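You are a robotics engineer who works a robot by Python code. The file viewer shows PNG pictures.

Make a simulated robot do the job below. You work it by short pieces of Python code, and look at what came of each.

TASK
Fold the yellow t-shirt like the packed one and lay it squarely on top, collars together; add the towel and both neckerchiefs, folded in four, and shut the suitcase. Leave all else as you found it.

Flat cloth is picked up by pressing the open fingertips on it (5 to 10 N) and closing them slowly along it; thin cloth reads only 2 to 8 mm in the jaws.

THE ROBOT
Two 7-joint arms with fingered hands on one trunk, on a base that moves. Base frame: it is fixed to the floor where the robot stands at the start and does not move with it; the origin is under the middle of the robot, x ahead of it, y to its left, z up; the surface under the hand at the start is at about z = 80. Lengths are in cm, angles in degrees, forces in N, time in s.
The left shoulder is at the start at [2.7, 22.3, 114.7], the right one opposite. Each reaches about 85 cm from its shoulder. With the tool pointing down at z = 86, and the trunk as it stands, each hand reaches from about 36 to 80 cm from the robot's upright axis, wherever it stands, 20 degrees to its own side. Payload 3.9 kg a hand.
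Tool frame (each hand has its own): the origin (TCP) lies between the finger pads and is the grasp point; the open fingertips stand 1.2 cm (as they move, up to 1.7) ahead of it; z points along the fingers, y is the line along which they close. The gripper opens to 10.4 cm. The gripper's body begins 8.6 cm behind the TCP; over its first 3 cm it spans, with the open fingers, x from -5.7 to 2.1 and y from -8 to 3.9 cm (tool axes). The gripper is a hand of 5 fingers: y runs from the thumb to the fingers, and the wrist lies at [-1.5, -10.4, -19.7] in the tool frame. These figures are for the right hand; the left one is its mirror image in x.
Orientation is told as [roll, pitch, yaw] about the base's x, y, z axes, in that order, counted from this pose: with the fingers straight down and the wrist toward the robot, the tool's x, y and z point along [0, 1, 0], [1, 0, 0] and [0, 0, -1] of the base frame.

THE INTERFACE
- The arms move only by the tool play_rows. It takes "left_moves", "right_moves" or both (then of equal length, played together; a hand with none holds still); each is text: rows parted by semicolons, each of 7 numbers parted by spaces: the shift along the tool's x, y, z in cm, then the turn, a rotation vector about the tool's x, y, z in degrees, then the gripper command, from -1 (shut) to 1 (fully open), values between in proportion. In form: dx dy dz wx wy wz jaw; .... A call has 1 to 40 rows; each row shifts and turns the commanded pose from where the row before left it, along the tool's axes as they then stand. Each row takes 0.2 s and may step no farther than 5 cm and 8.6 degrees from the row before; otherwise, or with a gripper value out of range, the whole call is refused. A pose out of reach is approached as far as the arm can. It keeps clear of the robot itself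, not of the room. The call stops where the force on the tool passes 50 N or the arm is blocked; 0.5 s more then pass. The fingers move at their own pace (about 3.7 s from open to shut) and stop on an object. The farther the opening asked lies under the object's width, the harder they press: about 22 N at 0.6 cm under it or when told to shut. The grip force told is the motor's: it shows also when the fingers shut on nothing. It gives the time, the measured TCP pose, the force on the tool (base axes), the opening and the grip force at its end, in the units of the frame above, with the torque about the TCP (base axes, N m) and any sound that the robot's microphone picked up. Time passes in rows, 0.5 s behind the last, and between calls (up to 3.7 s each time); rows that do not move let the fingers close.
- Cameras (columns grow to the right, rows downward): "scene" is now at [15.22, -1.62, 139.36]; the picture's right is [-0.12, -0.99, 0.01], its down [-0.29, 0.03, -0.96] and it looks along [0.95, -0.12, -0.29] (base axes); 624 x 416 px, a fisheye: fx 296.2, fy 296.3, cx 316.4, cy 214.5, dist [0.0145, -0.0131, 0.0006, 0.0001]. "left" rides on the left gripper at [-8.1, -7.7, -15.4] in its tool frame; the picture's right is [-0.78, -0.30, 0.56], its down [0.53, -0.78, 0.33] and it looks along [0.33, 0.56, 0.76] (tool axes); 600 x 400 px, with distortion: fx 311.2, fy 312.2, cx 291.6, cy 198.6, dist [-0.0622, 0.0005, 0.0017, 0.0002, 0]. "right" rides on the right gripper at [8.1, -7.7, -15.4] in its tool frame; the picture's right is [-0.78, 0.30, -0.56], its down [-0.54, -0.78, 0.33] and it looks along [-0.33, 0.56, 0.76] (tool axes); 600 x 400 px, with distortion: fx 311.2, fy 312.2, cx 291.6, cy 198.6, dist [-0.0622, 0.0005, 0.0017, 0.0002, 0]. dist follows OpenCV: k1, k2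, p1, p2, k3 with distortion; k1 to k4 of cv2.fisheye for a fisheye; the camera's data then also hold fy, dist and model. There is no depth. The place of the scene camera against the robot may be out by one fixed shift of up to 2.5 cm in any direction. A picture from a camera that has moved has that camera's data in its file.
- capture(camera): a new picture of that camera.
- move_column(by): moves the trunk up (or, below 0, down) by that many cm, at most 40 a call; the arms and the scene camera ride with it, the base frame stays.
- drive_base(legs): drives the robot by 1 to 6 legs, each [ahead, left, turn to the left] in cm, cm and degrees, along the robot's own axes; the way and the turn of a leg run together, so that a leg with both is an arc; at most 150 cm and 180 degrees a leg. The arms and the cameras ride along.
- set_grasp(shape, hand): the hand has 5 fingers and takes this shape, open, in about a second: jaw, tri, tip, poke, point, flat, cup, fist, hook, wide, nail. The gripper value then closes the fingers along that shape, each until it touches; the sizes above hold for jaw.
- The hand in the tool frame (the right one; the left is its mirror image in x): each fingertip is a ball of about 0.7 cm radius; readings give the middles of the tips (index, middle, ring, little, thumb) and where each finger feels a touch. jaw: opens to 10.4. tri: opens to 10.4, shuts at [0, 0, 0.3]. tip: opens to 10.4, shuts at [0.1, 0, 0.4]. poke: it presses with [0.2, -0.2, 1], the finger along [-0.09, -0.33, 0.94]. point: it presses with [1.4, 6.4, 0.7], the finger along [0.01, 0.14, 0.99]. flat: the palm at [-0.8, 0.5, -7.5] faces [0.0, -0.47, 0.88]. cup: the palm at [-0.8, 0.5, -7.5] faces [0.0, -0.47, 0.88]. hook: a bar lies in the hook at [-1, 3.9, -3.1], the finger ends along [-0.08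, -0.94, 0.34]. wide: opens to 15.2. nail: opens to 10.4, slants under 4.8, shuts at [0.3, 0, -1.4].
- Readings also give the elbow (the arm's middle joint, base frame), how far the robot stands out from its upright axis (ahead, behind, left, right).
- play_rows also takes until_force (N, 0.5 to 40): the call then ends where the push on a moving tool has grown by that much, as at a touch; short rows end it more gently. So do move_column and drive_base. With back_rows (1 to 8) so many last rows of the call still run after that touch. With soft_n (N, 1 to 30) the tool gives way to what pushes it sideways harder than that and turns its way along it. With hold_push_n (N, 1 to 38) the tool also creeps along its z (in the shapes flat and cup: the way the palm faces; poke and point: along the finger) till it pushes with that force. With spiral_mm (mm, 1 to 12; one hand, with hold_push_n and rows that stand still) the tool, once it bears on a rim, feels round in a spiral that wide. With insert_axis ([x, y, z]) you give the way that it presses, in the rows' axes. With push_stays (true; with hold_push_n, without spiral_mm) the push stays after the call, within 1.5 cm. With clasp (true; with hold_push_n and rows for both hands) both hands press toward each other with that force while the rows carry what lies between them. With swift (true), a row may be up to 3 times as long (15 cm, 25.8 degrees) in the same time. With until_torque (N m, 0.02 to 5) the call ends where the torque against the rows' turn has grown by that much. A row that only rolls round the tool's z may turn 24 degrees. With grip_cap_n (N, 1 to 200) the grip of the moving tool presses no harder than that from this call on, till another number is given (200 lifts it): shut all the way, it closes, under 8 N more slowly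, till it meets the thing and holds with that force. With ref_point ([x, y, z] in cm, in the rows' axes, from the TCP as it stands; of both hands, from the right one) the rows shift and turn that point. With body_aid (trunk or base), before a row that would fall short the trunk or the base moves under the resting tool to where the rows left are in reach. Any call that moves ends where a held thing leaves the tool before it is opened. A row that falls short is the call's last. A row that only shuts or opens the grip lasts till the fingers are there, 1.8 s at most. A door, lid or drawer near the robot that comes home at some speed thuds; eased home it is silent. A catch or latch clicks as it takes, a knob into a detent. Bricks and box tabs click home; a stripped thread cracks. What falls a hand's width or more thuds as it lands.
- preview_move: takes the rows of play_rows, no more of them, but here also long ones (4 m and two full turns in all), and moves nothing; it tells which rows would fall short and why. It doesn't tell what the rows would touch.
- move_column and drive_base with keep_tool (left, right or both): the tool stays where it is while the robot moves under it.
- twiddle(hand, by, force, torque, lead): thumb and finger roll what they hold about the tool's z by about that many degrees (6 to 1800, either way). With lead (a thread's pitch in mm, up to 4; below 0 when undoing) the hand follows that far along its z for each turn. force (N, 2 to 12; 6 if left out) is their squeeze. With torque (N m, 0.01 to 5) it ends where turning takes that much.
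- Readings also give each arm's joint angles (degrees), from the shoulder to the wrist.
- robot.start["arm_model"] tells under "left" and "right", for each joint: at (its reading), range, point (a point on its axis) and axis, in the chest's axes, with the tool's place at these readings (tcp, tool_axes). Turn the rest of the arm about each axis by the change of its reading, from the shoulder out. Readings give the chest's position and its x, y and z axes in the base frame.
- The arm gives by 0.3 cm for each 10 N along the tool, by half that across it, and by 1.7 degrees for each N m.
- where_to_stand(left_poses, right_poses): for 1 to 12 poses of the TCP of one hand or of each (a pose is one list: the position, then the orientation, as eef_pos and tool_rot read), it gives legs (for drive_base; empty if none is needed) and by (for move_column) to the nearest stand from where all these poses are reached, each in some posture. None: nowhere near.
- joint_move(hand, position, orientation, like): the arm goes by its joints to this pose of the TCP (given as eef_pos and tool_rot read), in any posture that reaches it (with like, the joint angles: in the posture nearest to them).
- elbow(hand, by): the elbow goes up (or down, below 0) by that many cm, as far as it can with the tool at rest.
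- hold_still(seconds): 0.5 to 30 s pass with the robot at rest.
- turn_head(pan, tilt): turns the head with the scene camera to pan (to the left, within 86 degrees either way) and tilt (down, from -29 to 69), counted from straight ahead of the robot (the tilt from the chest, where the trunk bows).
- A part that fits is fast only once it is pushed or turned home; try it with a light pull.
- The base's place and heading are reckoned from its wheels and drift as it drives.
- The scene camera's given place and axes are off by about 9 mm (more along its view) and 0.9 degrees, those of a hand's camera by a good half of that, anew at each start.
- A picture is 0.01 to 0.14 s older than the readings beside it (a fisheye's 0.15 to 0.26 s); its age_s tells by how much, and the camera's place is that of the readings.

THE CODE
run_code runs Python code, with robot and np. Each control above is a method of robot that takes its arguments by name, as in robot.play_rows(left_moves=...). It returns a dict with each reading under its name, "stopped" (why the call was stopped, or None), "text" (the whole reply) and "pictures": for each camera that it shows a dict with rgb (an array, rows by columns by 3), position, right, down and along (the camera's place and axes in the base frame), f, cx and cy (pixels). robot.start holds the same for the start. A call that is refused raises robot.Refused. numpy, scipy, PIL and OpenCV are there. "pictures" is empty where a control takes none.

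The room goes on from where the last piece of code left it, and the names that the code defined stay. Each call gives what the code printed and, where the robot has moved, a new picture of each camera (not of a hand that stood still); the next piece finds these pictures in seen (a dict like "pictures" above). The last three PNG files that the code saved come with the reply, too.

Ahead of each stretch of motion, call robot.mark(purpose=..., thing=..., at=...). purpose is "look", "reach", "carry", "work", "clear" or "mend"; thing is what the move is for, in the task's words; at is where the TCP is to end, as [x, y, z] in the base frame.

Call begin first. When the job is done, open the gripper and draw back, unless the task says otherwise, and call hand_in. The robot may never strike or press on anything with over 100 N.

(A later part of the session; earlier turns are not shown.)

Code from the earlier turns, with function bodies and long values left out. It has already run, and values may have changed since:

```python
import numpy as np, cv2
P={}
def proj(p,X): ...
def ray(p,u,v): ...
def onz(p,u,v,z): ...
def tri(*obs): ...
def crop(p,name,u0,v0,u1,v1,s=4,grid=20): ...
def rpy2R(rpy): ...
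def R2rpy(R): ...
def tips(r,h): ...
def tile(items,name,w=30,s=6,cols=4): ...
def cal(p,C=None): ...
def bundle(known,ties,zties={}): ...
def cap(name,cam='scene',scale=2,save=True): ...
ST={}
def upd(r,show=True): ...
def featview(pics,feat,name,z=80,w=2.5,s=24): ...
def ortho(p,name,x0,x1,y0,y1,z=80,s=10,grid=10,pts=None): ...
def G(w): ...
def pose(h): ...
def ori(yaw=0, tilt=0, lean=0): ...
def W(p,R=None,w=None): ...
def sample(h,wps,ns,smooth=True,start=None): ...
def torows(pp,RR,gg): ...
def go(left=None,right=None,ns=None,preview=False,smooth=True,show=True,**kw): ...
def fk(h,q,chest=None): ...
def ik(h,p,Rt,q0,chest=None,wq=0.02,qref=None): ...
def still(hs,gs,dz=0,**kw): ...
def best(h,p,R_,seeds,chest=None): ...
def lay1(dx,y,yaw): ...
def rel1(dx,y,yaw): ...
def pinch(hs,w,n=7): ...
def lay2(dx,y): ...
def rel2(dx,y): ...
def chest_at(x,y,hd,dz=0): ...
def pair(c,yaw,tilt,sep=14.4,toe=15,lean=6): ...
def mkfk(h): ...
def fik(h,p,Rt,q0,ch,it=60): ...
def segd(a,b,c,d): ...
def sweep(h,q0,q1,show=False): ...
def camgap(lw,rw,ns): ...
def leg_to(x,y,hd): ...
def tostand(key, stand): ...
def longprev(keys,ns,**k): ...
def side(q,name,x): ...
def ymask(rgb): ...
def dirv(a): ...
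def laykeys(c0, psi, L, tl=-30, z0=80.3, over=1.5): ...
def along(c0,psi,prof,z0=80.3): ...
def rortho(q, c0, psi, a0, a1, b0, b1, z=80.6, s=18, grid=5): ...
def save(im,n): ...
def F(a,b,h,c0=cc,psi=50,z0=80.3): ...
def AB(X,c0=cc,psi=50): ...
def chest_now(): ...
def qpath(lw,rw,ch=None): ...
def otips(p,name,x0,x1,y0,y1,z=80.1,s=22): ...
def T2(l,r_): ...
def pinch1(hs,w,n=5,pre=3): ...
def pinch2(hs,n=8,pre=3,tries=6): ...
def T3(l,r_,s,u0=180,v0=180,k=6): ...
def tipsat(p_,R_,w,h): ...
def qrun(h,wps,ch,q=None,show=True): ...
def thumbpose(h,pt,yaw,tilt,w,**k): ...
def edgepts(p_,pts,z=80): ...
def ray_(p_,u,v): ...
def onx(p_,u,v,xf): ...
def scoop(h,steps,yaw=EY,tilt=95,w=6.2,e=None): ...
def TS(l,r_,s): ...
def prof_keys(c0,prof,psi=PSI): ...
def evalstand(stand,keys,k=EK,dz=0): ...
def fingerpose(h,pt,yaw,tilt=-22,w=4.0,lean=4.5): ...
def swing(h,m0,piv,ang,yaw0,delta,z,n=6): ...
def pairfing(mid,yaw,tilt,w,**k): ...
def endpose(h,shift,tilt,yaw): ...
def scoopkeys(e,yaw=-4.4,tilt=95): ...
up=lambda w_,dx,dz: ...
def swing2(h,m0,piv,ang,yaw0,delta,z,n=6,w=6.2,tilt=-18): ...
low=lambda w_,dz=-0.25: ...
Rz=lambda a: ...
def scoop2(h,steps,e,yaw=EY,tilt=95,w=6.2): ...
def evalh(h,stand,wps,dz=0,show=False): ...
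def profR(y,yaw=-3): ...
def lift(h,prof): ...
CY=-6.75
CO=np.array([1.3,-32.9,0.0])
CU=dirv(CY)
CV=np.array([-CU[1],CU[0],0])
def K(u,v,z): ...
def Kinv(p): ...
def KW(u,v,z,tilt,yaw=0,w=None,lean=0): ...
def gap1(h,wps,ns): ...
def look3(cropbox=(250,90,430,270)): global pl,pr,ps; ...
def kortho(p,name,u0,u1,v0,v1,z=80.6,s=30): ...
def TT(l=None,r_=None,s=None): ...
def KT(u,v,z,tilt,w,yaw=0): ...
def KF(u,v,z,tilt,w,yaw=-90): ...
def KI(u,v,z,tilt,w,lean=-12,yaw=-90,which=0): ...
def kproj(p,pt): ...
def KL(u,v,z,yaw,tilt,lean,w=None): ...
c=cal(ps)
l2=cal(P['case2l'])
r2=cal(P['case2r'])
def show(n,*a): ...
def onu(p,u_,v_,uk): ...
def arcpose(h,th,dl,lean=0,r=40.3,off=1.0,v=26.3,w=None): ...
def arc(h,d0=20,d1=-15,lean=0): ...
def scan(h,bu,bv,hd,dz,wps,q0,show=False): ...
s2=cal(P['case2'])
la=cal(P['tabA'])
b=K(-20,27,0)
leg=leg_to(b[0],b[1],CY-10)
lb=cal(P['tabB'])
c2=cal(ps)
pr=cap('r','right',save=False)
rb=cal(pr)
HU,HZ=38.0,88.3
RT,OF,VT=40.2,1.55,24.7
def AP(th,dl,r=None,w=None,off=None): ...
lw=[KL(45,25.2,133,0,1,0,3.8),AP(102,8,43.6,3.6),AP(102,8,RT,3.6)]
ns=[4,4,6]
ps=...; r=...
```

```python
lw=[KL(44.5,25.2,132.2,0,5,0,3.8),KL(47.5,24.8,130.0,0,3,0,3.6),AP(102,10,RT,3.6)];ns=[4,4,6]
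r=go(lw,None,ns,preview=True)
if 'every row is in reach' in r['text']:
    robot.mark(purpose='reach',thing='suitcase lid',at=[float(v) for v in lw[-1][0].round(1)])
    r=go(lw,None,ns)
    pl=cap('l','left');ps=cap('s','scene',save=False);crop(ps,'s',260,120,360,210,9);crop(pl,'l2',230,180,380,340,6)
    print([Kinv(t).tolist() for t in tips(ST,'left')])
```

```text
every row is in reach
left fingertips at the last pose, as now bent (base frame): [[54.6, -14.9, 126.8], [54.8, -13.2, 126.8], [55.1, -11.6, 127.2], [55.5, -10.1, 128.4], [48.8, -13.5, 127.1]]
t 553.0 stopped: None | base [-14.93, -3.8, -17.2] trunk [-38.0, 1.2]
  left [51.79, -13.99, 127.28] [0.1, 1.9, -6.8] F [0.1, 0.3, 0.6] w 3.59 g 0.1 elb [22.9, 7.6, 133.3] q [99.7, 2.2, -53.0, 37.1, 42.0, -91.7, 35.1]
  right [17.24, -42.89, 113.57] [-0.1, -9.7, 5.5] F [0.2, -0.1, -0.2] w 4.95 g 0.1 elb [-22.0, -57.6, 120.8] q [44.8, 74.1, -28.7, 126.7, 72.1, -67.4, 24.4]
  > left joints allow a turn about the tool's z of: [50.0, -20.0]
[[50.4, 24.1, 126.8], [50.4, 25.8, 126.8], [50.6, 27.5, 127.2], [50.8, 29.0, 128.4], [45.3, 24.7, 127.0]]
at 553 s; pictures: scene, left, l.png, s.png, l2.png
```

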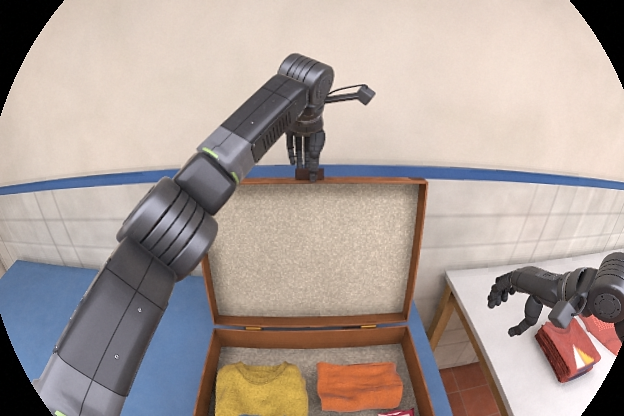

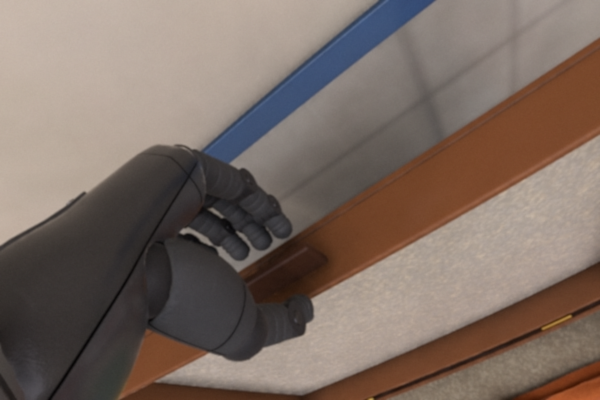

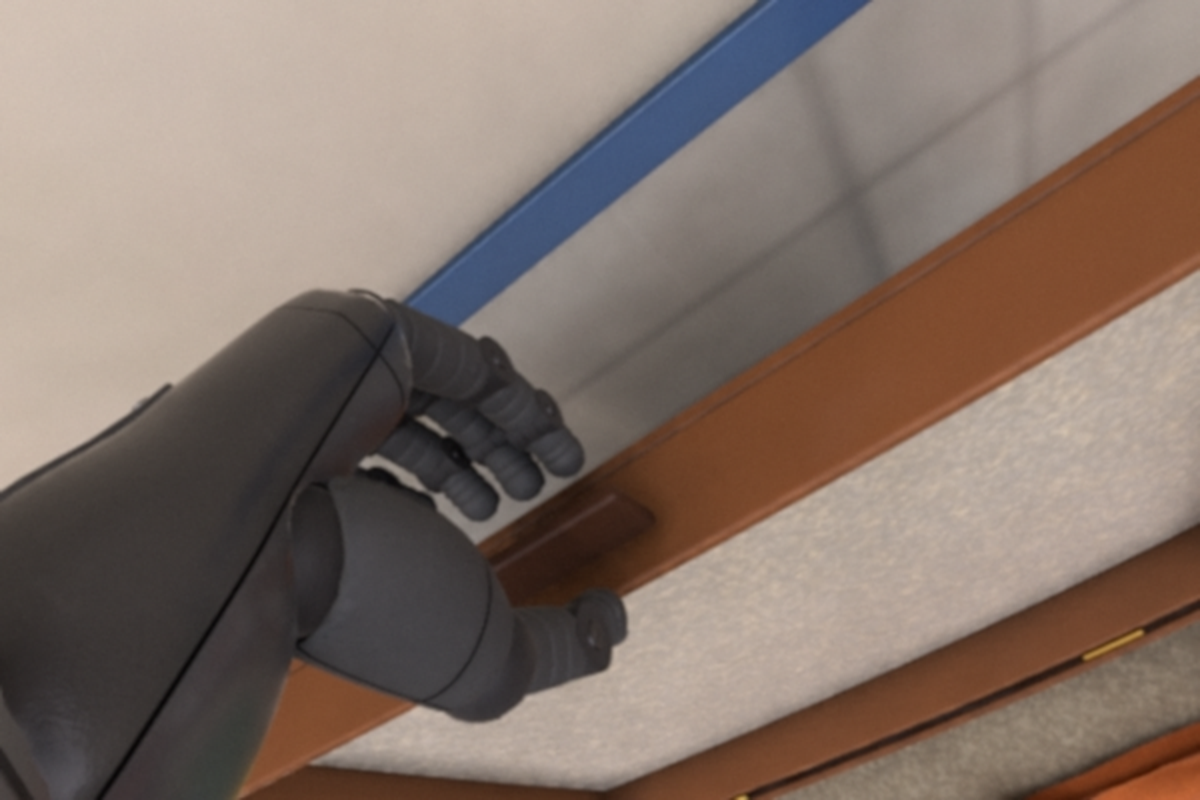

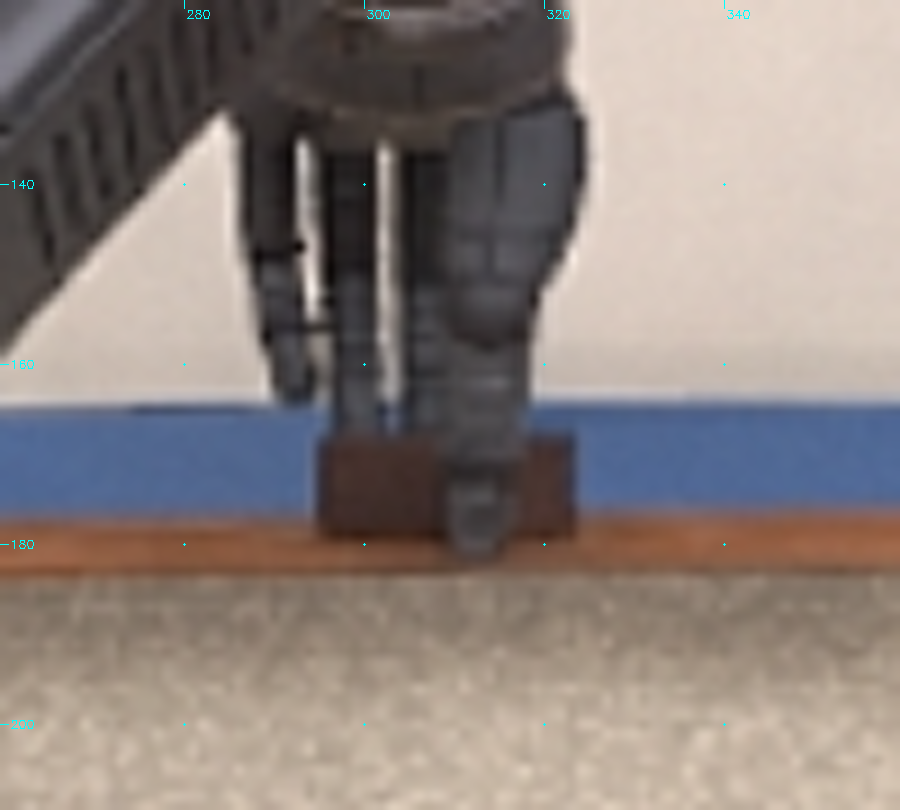

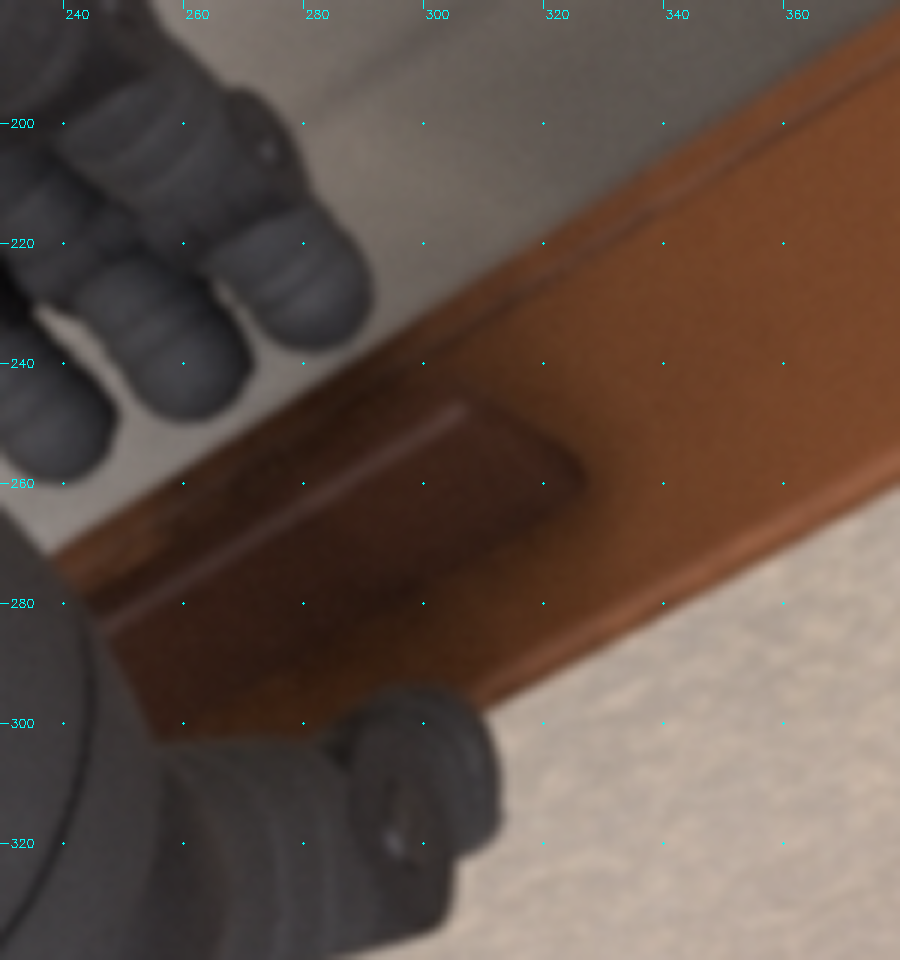

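```python
lc=cal(pl)
show('top R',(lb,339,187),(lc,307,247),(c2,648/2,337/2));show('base R',(lb,353,201),(lc,327.5,260),(c2,648/2,360/2))
print(Kinv(onz(lc,307,247,128.0)),Kinv(onz(lc,327.5,260,125.9)))
```

```text
top R [ 47.9  22.6 128. ] 1.3
base R [ 47.6  22.6 125.5] 1.3
[ 47.9  22.6 128. ] [ 47.5  22.6 125.9]
at 553 s; pictures: none, as the robot has not moved
```

```python
robot.mark(purpose='reach',thing='suitcase lid',at=[51.8,-14.0,127.3])
r=still(['left'],[-1,-1]);print(r.get('left_touch'),r['left_moment'],[Kinv(t).tolist() for t in tips(ST,'left')])
pl=cap('l','left')
```

```text
t 554.9 stopped: None | base [-14.93, -3.8, -17.2] trunk [-38.0, 1.2]
  left [51.76, -13.95, 127.26] [0.2, 1.9, -6.8] F [0.4, 1.7, 0.6] w 0.2 g 21.8 elb [23.0, 7.7, 133.3] q [99.6, 2.3, -53.0, 37.3, 42.0, -91.7, 35.1]
  right [17.2, -42.87, 113.59] [-0.1, -9.7, 5.5] F [0.0, -0.2, -0.1] w 4.95 g 0.1 elb [-22.0, -57.6, 120.9] q [44.8, 74.2, -28.7, 126.8, 72.2, -67.4, 24.4]
  > left_mean force: [0.08, 0.28, 0.66]
  > left_touch: [[-0.81, 0.05, 0.42], [1.11, 0.08, 0.27], [2.8, 0.17, 0.06], -, [-0.16, -0.47, 0.28]]
  > right_mean force: [0.13, -0.13, -0.02]
  > left joints allow a turn about the tool's z of: [50.0, -20.0]
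[[-0.81, 0.05, 0.42], [1.11, 0.08, 0.27], [2.8, 0.17, 0.06], None, [-0.16, -0.47, 0.28]] [0.01, 0.04, 0.01] [[48.3, 23.9, 126.9], [48.5, 25.9, 127.0], [48.5, 27.5, 127.2], [48.3, 29.0, 128.4], [46.9, 24.6, 127.0]]
at 555 s; pictures: scene, left, l.png
```

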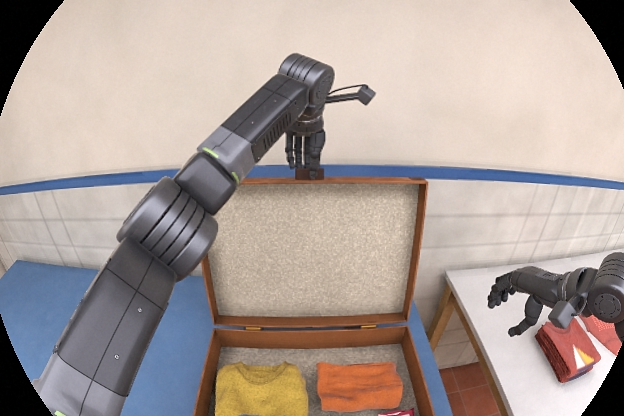

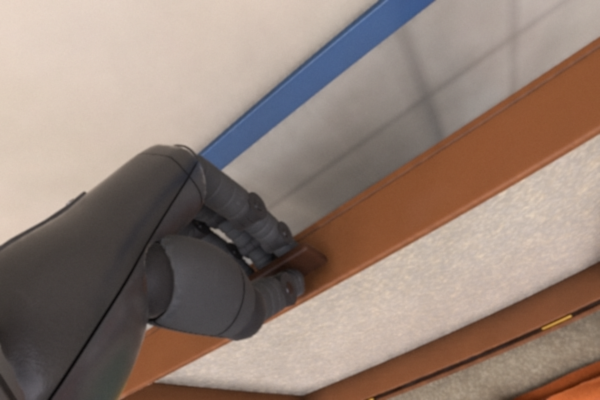

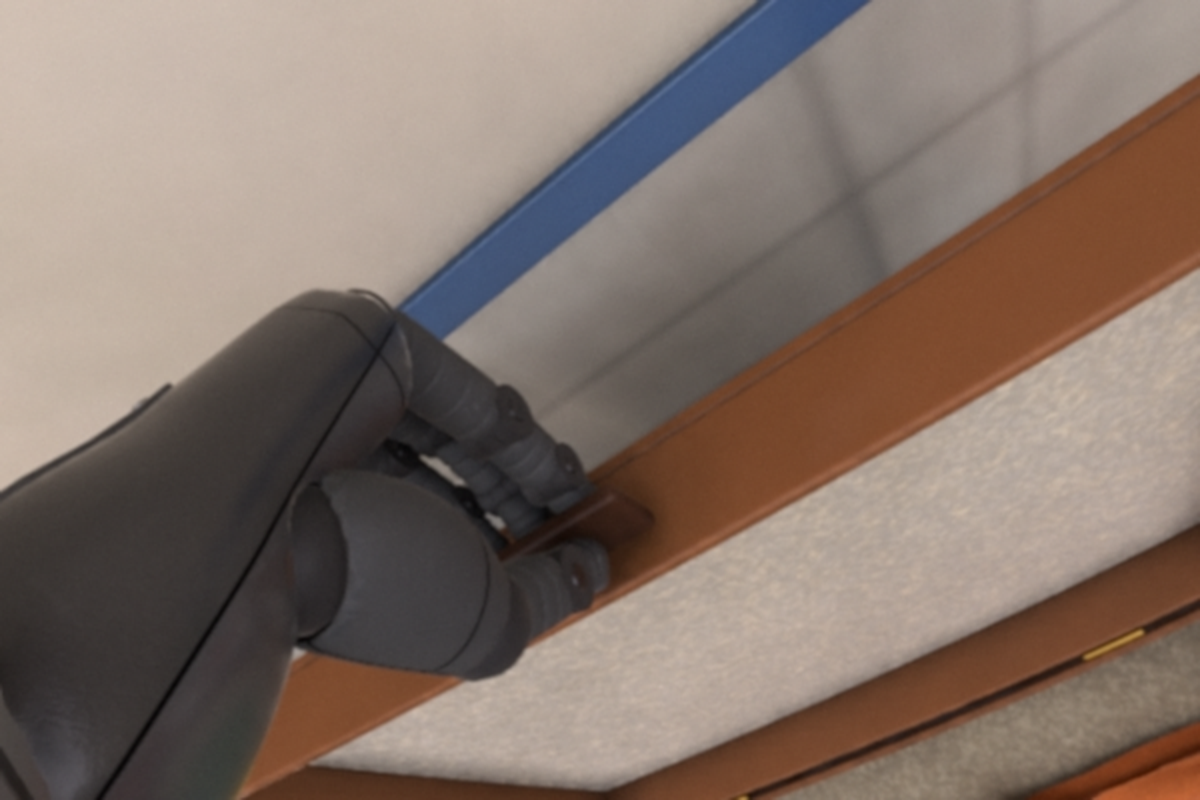

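```python
def arcw(th0,th1,d0,d1,n,r0=None,r1=None):
    r0=RT if r0 is None else r0;r1=RT if r1 is None else r1
    s=np.linspace(0,1,n+1)[1:];s=0.5*(1-np.cos(np.pi*s))*0.6+0.4*s
    return [AP(th0+(th1-th0)*k,d0+(d1-d0)*k,r0+(r1-r0)*k) for k in s],[1]*n
def lidstate():
    p=Kinv(pose('left')[0]);p=np.array([(pose('left')[0]-CO)@CU,p[1],pose('left')[0][2]]);du,dz=HU-p[0],p[2]-HZ
    rr=np.hypot(du,dz);th=np.degrees(np.arctan2(dz,du)-np.arcsin(OF/rr));a=np.radians(th)
    F=np.array(ST['left_wrist_force']);er=-CU*np.cos(a)+[0,0,np.sin(a)];et=CU*np.sin(a)+[0,0,np.cos(a)]
    print('theta %.1f r %.2f v %.1f  Frad %.1f Fopen %.1f Fv %.1f'%(th,np.sqrt(rr**2-OF**2),p[1],F@er,F@et,F@CV),ST['left_touch'],ST['left_gripper_width'],ST['left_moment']);return th
lidstate()
lw,ns=arcw(102,73,10,2,16)
r=go(lw,None,ns,preview=True,smooth=False)
if 'every row is in reach' in r['text']:
    robot.mark(purpose='work',thing='suitcase lid',at=[float(v) for v in lw[-1][0].round(1)])
    r=go(lw,None,ns,smooth=False);lidstate();pl=cap('l','left')
```

```text
theta 102.0 r 40.16 v 24.7  Frad 0.6 Fopen 0.1 Fv 1.7 [[-0.81, 0.05, 0.42], [1.11, 0.08, 0.27], [2.8, 0.17, 0.06], None, [-0.16, -0.47, 0.28]] 0.2 [0.01, 0.04, 0.01]
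every row is in reach
left fingertips at the last pose, as now bent (base frame): [[32.2, -12.6, 127.1], [32.5, -10.7, 127.2], [32.7, -9.0, 127.4], [32.1, -7.4, 128.5], [30.9, -11.7, 126.7]]
t 558.7 stopped: None | base [-14.93, -3.8, -17.2] trunk [-38.0, 1.2]
  left [31.74, -11.51, 127.2] [-0.2, -18.7, -6.8] F [0.4, 2.7, -0.9] w 0.0 g 22.1 elb [23.6, 20.6, 136.0] q [107.0, 25.3, -77.6, 113.5, 55.0, -106.3, 87.5]
  right [17.24, -42.86, 113.58] [-0.1, -9.7, 5.5] F [0.1, -0.4, 0.1] w 4.95 g 0.1 elb [-22.0, -57.6, 120.9] q [44.7, 74.1, -28.7, 126.5, 72.1, -67.3, 24.2]
  > left_touch: [[-0.7, 0.02, 0.41], [1.03, -0.02, 0.26], [2.82, 0.07, 0.06], -, [-0.21, -0.62, 0.36]]
  > left joints allow a turn about the tool's z of: [230.0, -120.0]
theta 73.0 r 40.21 v 24.8  Frad -0.9 Fopen -0.2 Fv 2.7 [[-0.7, 0.02, 0.41], [1.03, -0.02, 0.26], [2.82, 0.07, 0.06], None, [-0.21, -0.62, 0.36]] 0.0 [0.02, -0.01, -0.02]
at 559 s; pictures: scene, left, l.png
```

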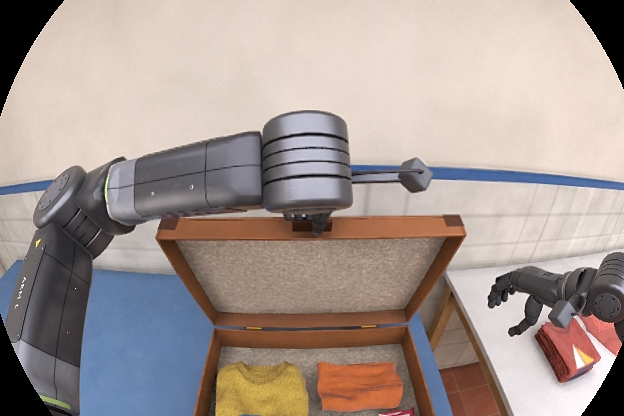

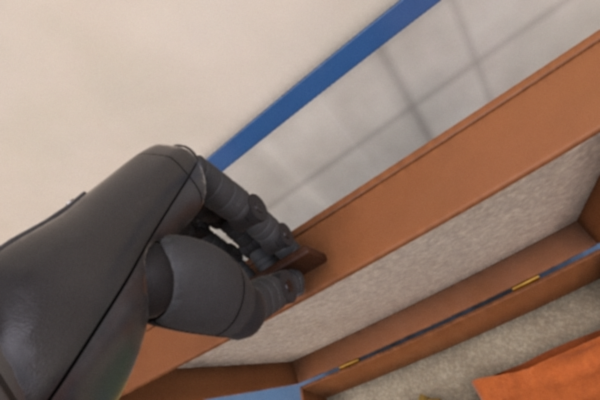

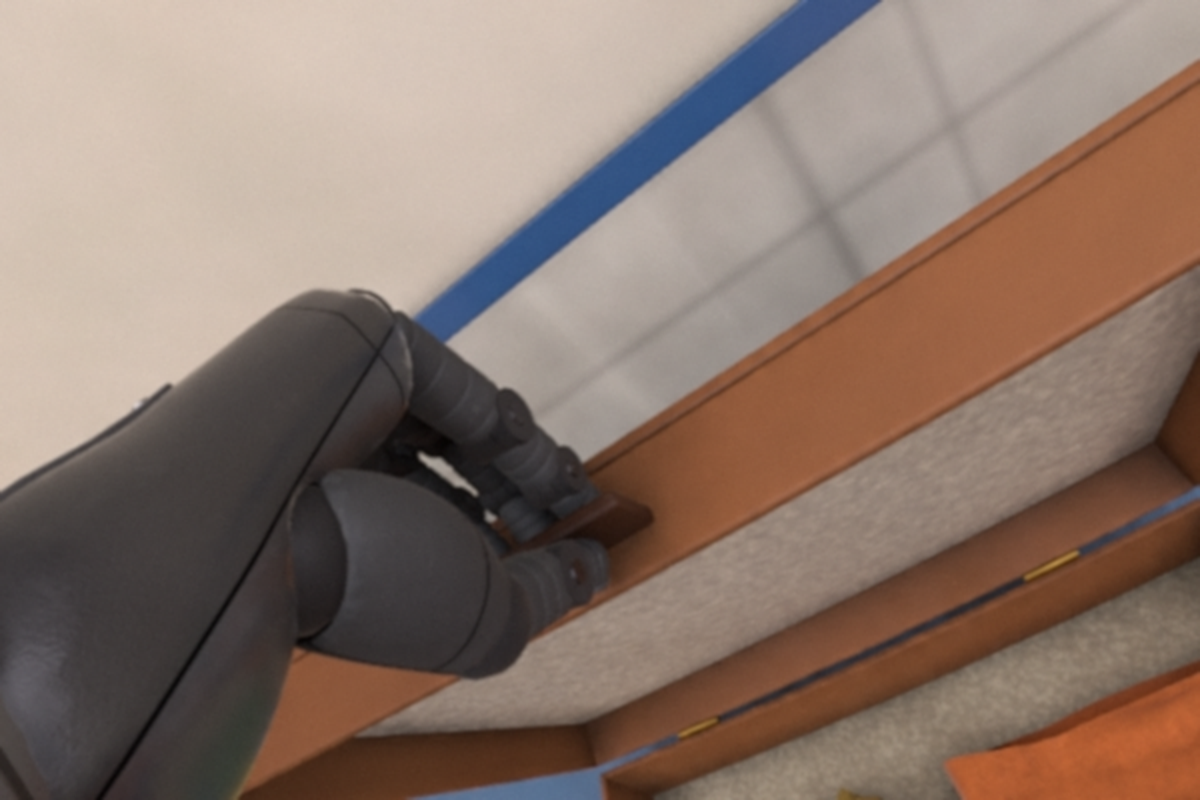

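```python
A=[AP(t,2-16*(73-t)/73) for t in (73,60,50,40,30,20,10,0)]
qn=ST['left_joint angles']
for bu,bv,hd in [(-45,31.4,-10.4),(-47.6,31.9,-10.4),(-50,32.3,-10.4),(-48,24,-10.4),(-50,24,-10.4),(-48,20,-3)]:
    print(bu,bv,hd,scan('left',bu,bv,hd,11.5,A,qn))
b=ST['robot x, y, heading'];print(Kinv([b[0],b[1],0]),b[2]-CY)
```

```text
-45 31.4 -10.4 [30, 33, 24, 13, 0, 13, 32, 30]
-47.6 31.9 -10.4 [24, 36, 27, 15, 3, 27, 34, 29]
-50 32.3 -10.4 [5, 37, 30, 18, 10, 27, 34, 28]
-48 24 -10.4 [38, 37, 29, 17, 15, 24, 37, 36]
-50 24 -10.4 [34, 40, 31, 20, 16, 26, 37, 36]
-48 20 -3 [31, 43, 35, 23, 19, 24, 37, 37]
[-19.5  27.    0. ] -10.45
at 559 s; pictures: none, as the robot has not moved
```

```python
b=K(-49,23,0);leg=leg_to(b[0],b[1],CY-9);print(leg)
robot.mark(purpose='work',thing='suitcase lid',at=[float(v) for v in pose('left')[0].round(1)])
r=upd(robot.drive_base(legs=[leg],keep_tool='left',until_force=16));lidstate()
pl=cap('l','left');ps=cap('s','scene');pr=cap('r','right',save=False)
```

```text
[-28.4, -8.9, 1.4]
t 565.2 stopped: None | base [-44.74, -4.33, -16.0] trunk [-38.0, 1.2]
  left [31.62, -12.05, 127.21] [-0.2, -19.0, -7.0] F [-0.2, 3.2, -1.1] w 0.0 g 22.1 elb [-6.6, 10.4, 133.7] q [101.8, 7.6, -77.6, 35.3, 51.0, -62.4, 40.8]
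  right [-12.06, -42.81, 113.59] [-0.1, -9.7, 6.4] F [0.1, -0.3, -0.2] w 4.95 g 0.2 elb [-51.1, -58.2, 120.9] q [44.7, 74.3, -28.6, 126.6, 72.3, -67.3, 24.3]
  > left_touch: [[-0.48, 0.03, 0.37], [0.93, 0.02, 0.33], [2.66, 0.0, 0.03], -, [0.03, -0.59, 0.32]]
theta 72.9 r 40.23 v 24.3  Frad -0.9 Fopen -0.9 Fv 3.2 [[-0.48, 0.03, 0.37], [0.93, 0.02, 0.33], [2.66, 0.0, 0.03], None, [0.03, -0.59, 0.32]] 0.0 [0.04, 0.0, -0.01]
at 565 s; pictures: scene, right, left, l.png, s.png
```

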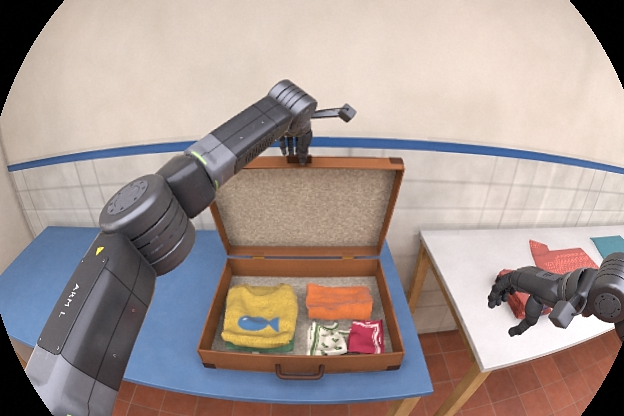

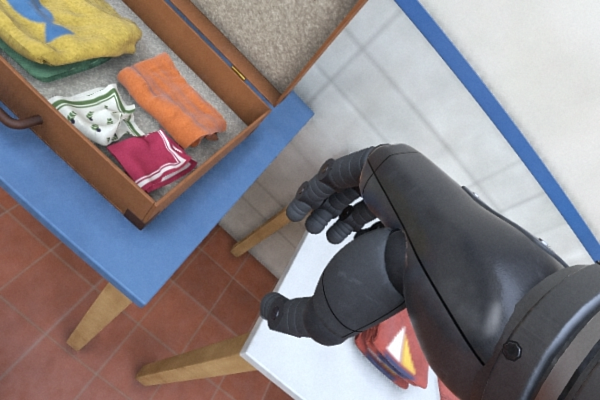

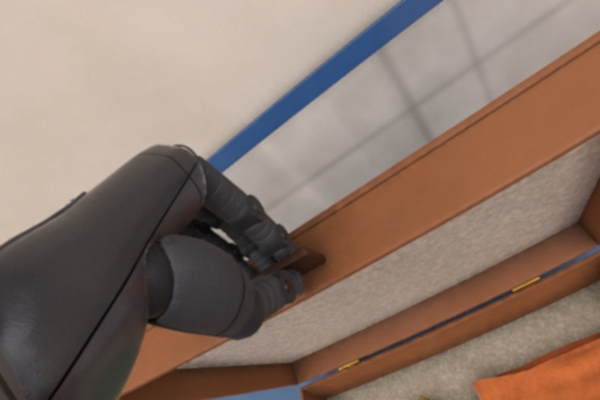

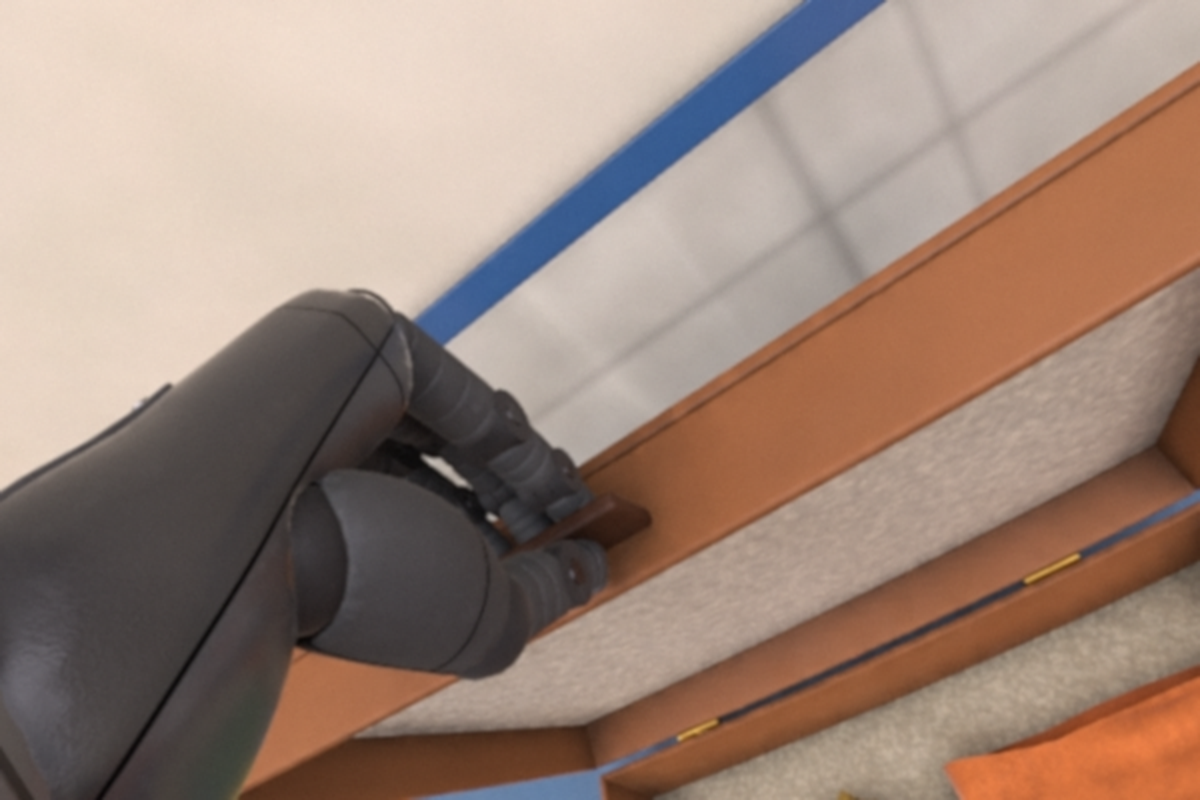

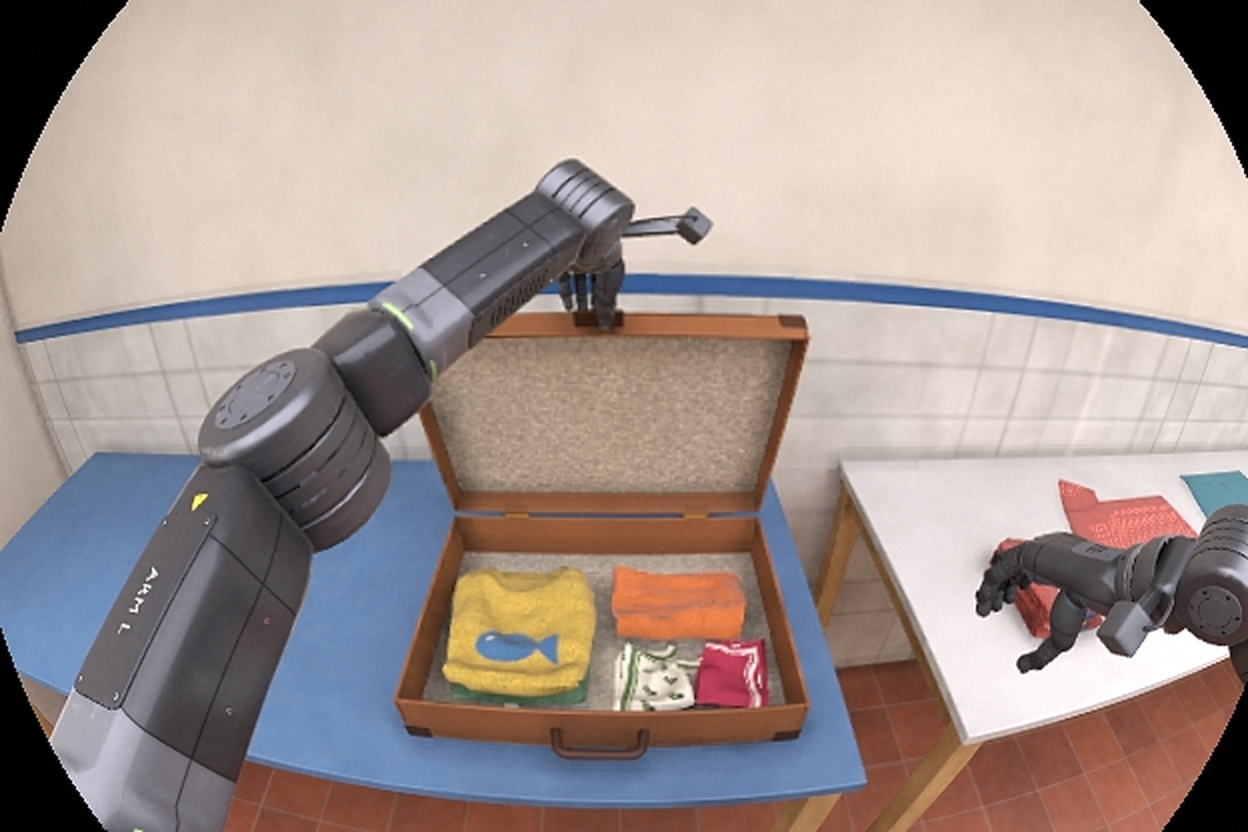

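```python
lc=cal(pl);c3=cal(ps)
hl=onz(lc,698/2,731/2,88.3);hr=onz(lc,1053/2,569/2,88.3);print(Kinv(hl),Kinv(hr),np.degrees(np.arctan2(*(hr-hl)[[0,1]]*[1,-1])))
print([Kinv(onz(c3,u/2,v/2,88.3)).tolist() for u,v in [(517,516),(695,517),(396,700),(808,706)]])
print('handle',[Kinv(onz(c3,u/2,v/2,84)).tolist() for u,v in [(560,753),(640,754)]])
VT=24.35
lw,ns=arcw(72.9,35,2,-4,20,40.23,40.2)
r=go(lw,None,ns,preview=True,smooth=False)
```

```text
[38.1 40.4 88.3] [38.1 10.1 88.3] -6.894289712891097
[[38.0, 40.2, 88.3], [37.6, 10.2, 88.3], [0.0, 51.1, 88.3], [-0.7, -0.2, 88.3]]
handle [[-3.6, 30.3, 84.0], [-3.7, 20.6, 84.0]]
every row is in reach
left fingertips at the last pose, as now bent (base frame): [[10.5, -10.0, 112.7], [10.7, -8.5, 112.9], [10.7, -6.8, 113.1], [9.8, -5.1, 113.6], [9.6, -9.4, 111.6]]
at 565 s; pictures: scene
```

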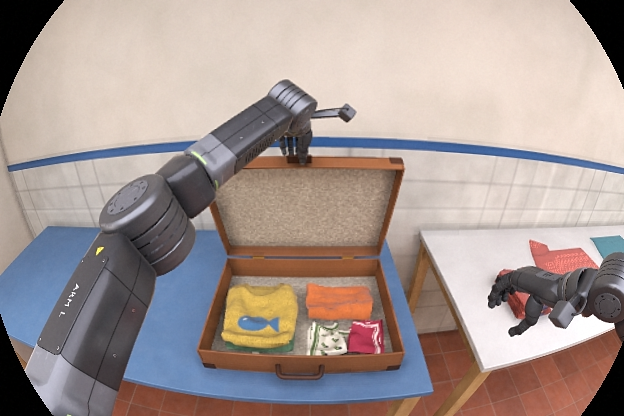

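```python
robot.mark(purpose='work',thing='suitcase lid',at=[float(v) for v in lw[-1][0].round(1)])
r=go(lw,None,ns,smooth=False);lidstate();pl=cap('l','left')
```

```text
t 569.6 stopped: None | base [-44.73, -4.33, -16.0] trunk [-38.0, 1.2]
  left [10.05, -9.23, 112.58] [-0.4, -50.9, -6.6] F [0.2, 3.2, -1.0] w 0.0 g 22.0 elb [-6.3, 24.4, 122.0] q [81.6, 32.4, -99.6, 118.7, -10.0, -96.6, 99.4]
  right [-12.03, -42.76, 113.62] [-0.2, -9.7, 6.4] F [0.3, -0.4, 0.1] w 4.95 g 0.0 elb [-51.0, -58.2, 120.8] q [44.9, 74.1, -28.7, 126.5, 72.2, -67.4, 24.2]
  > left_touch: [[-0.54, 0.03, 0.41], [1.05, -0.05, 0.25], [2.87, -0.02, 0.15], -, [-0.1, -0.59, 0.14]]
  > left joints allow a turn about the tool's z of: [100.0, -30.0]
theta 34.9 r 40.21 v 24.5  Frad -0.4 Fopen -0.9 Fv 3.2 [[-0.54, 0.03, 0.41], [1.05, -0.05, 0.25], [2.87, -0.02, 0.15], None, [-0.1, -0.59, 0.14]] 0.0 [0.04, -0.09, 0.08]
at 570 s; pictures: scene, left, l.png
```

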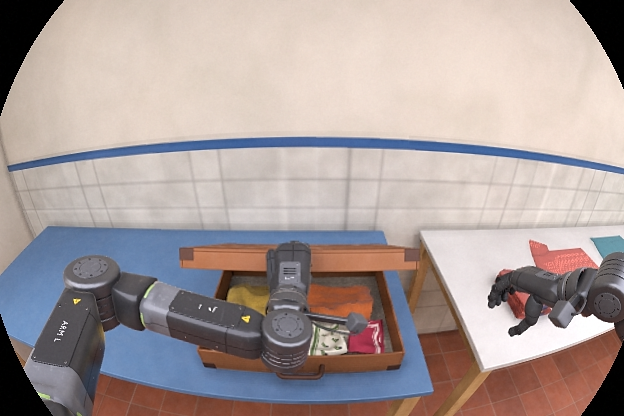

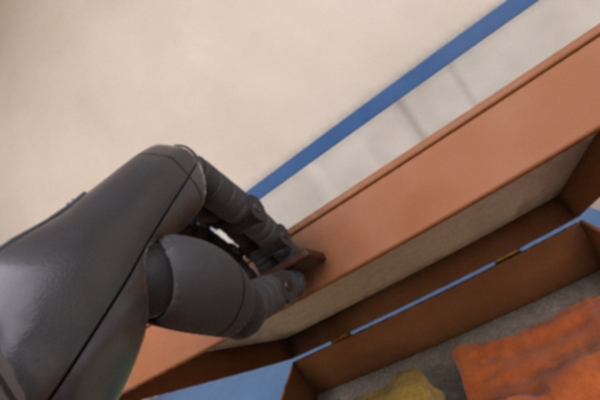

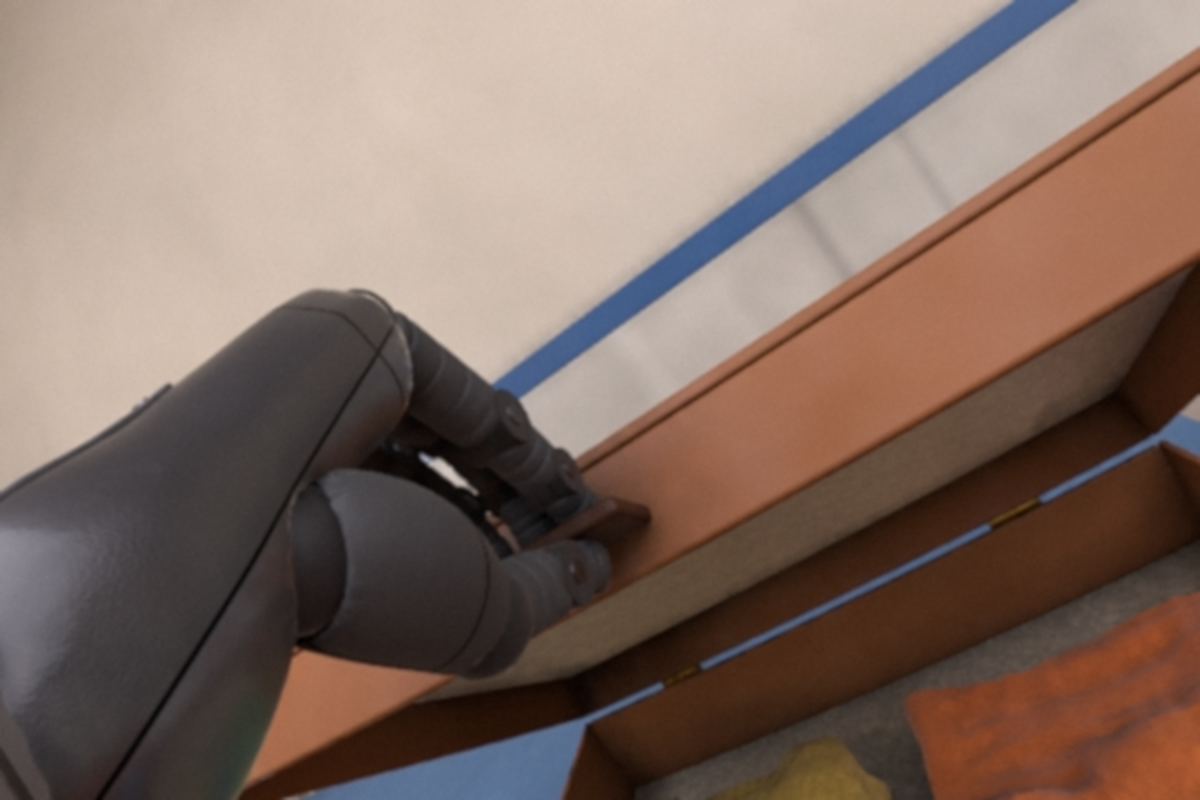

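```python
VT=24.5
lw,ns=arcw(34.9,3.0,-4,-13,18,40.2,40.2)
r=go(lw,None,ns,preview=True,smooth=False)
if 'every row is in reach' in r['text']:
    robot.mark(purpose='work',thing='suitcase lid',at=[float(v) for v in lw[-1][0].round(1)])
    r=go(lw,None,ns,smooth=False);lidstate();pl=cap('l','left');pr=cap('r','right');ps=cap('s','scene')
```

```text
every row is in reach
left fingertips at the last pose, as now bent (base frame): [[2.6, -9.0, 92.3], [2.7, -7.5, 92.4], [2.6, -5.8, 92.6], [1.6, -4.1, 92.6], [2.1, -8.6, 90.9]]
t 573.6 stopped: None | base [-44.73, -4.33, -16.0] trunk [-38.0, 1.2]
  left [2.3, -8.24, 92.03] [-0.2, -74.4, -6.5] F [4.2, 2.3, -1.7] w 0.0 g 21.8 elb [-17.0, 22.3, 101.9] q [37.7, 22.9, -99.2, 87.5, -71.3, -99.9, 114.0]
  right [-12.02, -42.79, 113.58] [-0.2, -9.7, 6.4] F [0.2, -0.2, 0.1] w 4.95 g 0.0 elb [-51.0, -58.2, 120.8] q [44.8, 74.1, -28.7, 126.5, 72.2, -67.4, 24.2]
  > left_touch: [[-0.62, 0.03, 0.52], [1.14, 0.08, 0.35], [2.78, -0.05, 0.15], -, [-0.08, -0.72, 0.09]]
  > left joints allow a turn about the tool's z of: [280.0, -100.0]
theta 3.1 r 40.05 v 24.6  Frad -4.0 Fopen -1.5 Fv 2.8 [[-0.62, 0.03, 0.52], [1.14, 0.08, 0.35], [2.78, -0.05, 0.15], None, [-0.08, -0.72, 0.09]] 0.0 [-0.05, -0.19, 0.12]
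at 574 s; pictures: scene, left, l.png, r.png, s.png
```

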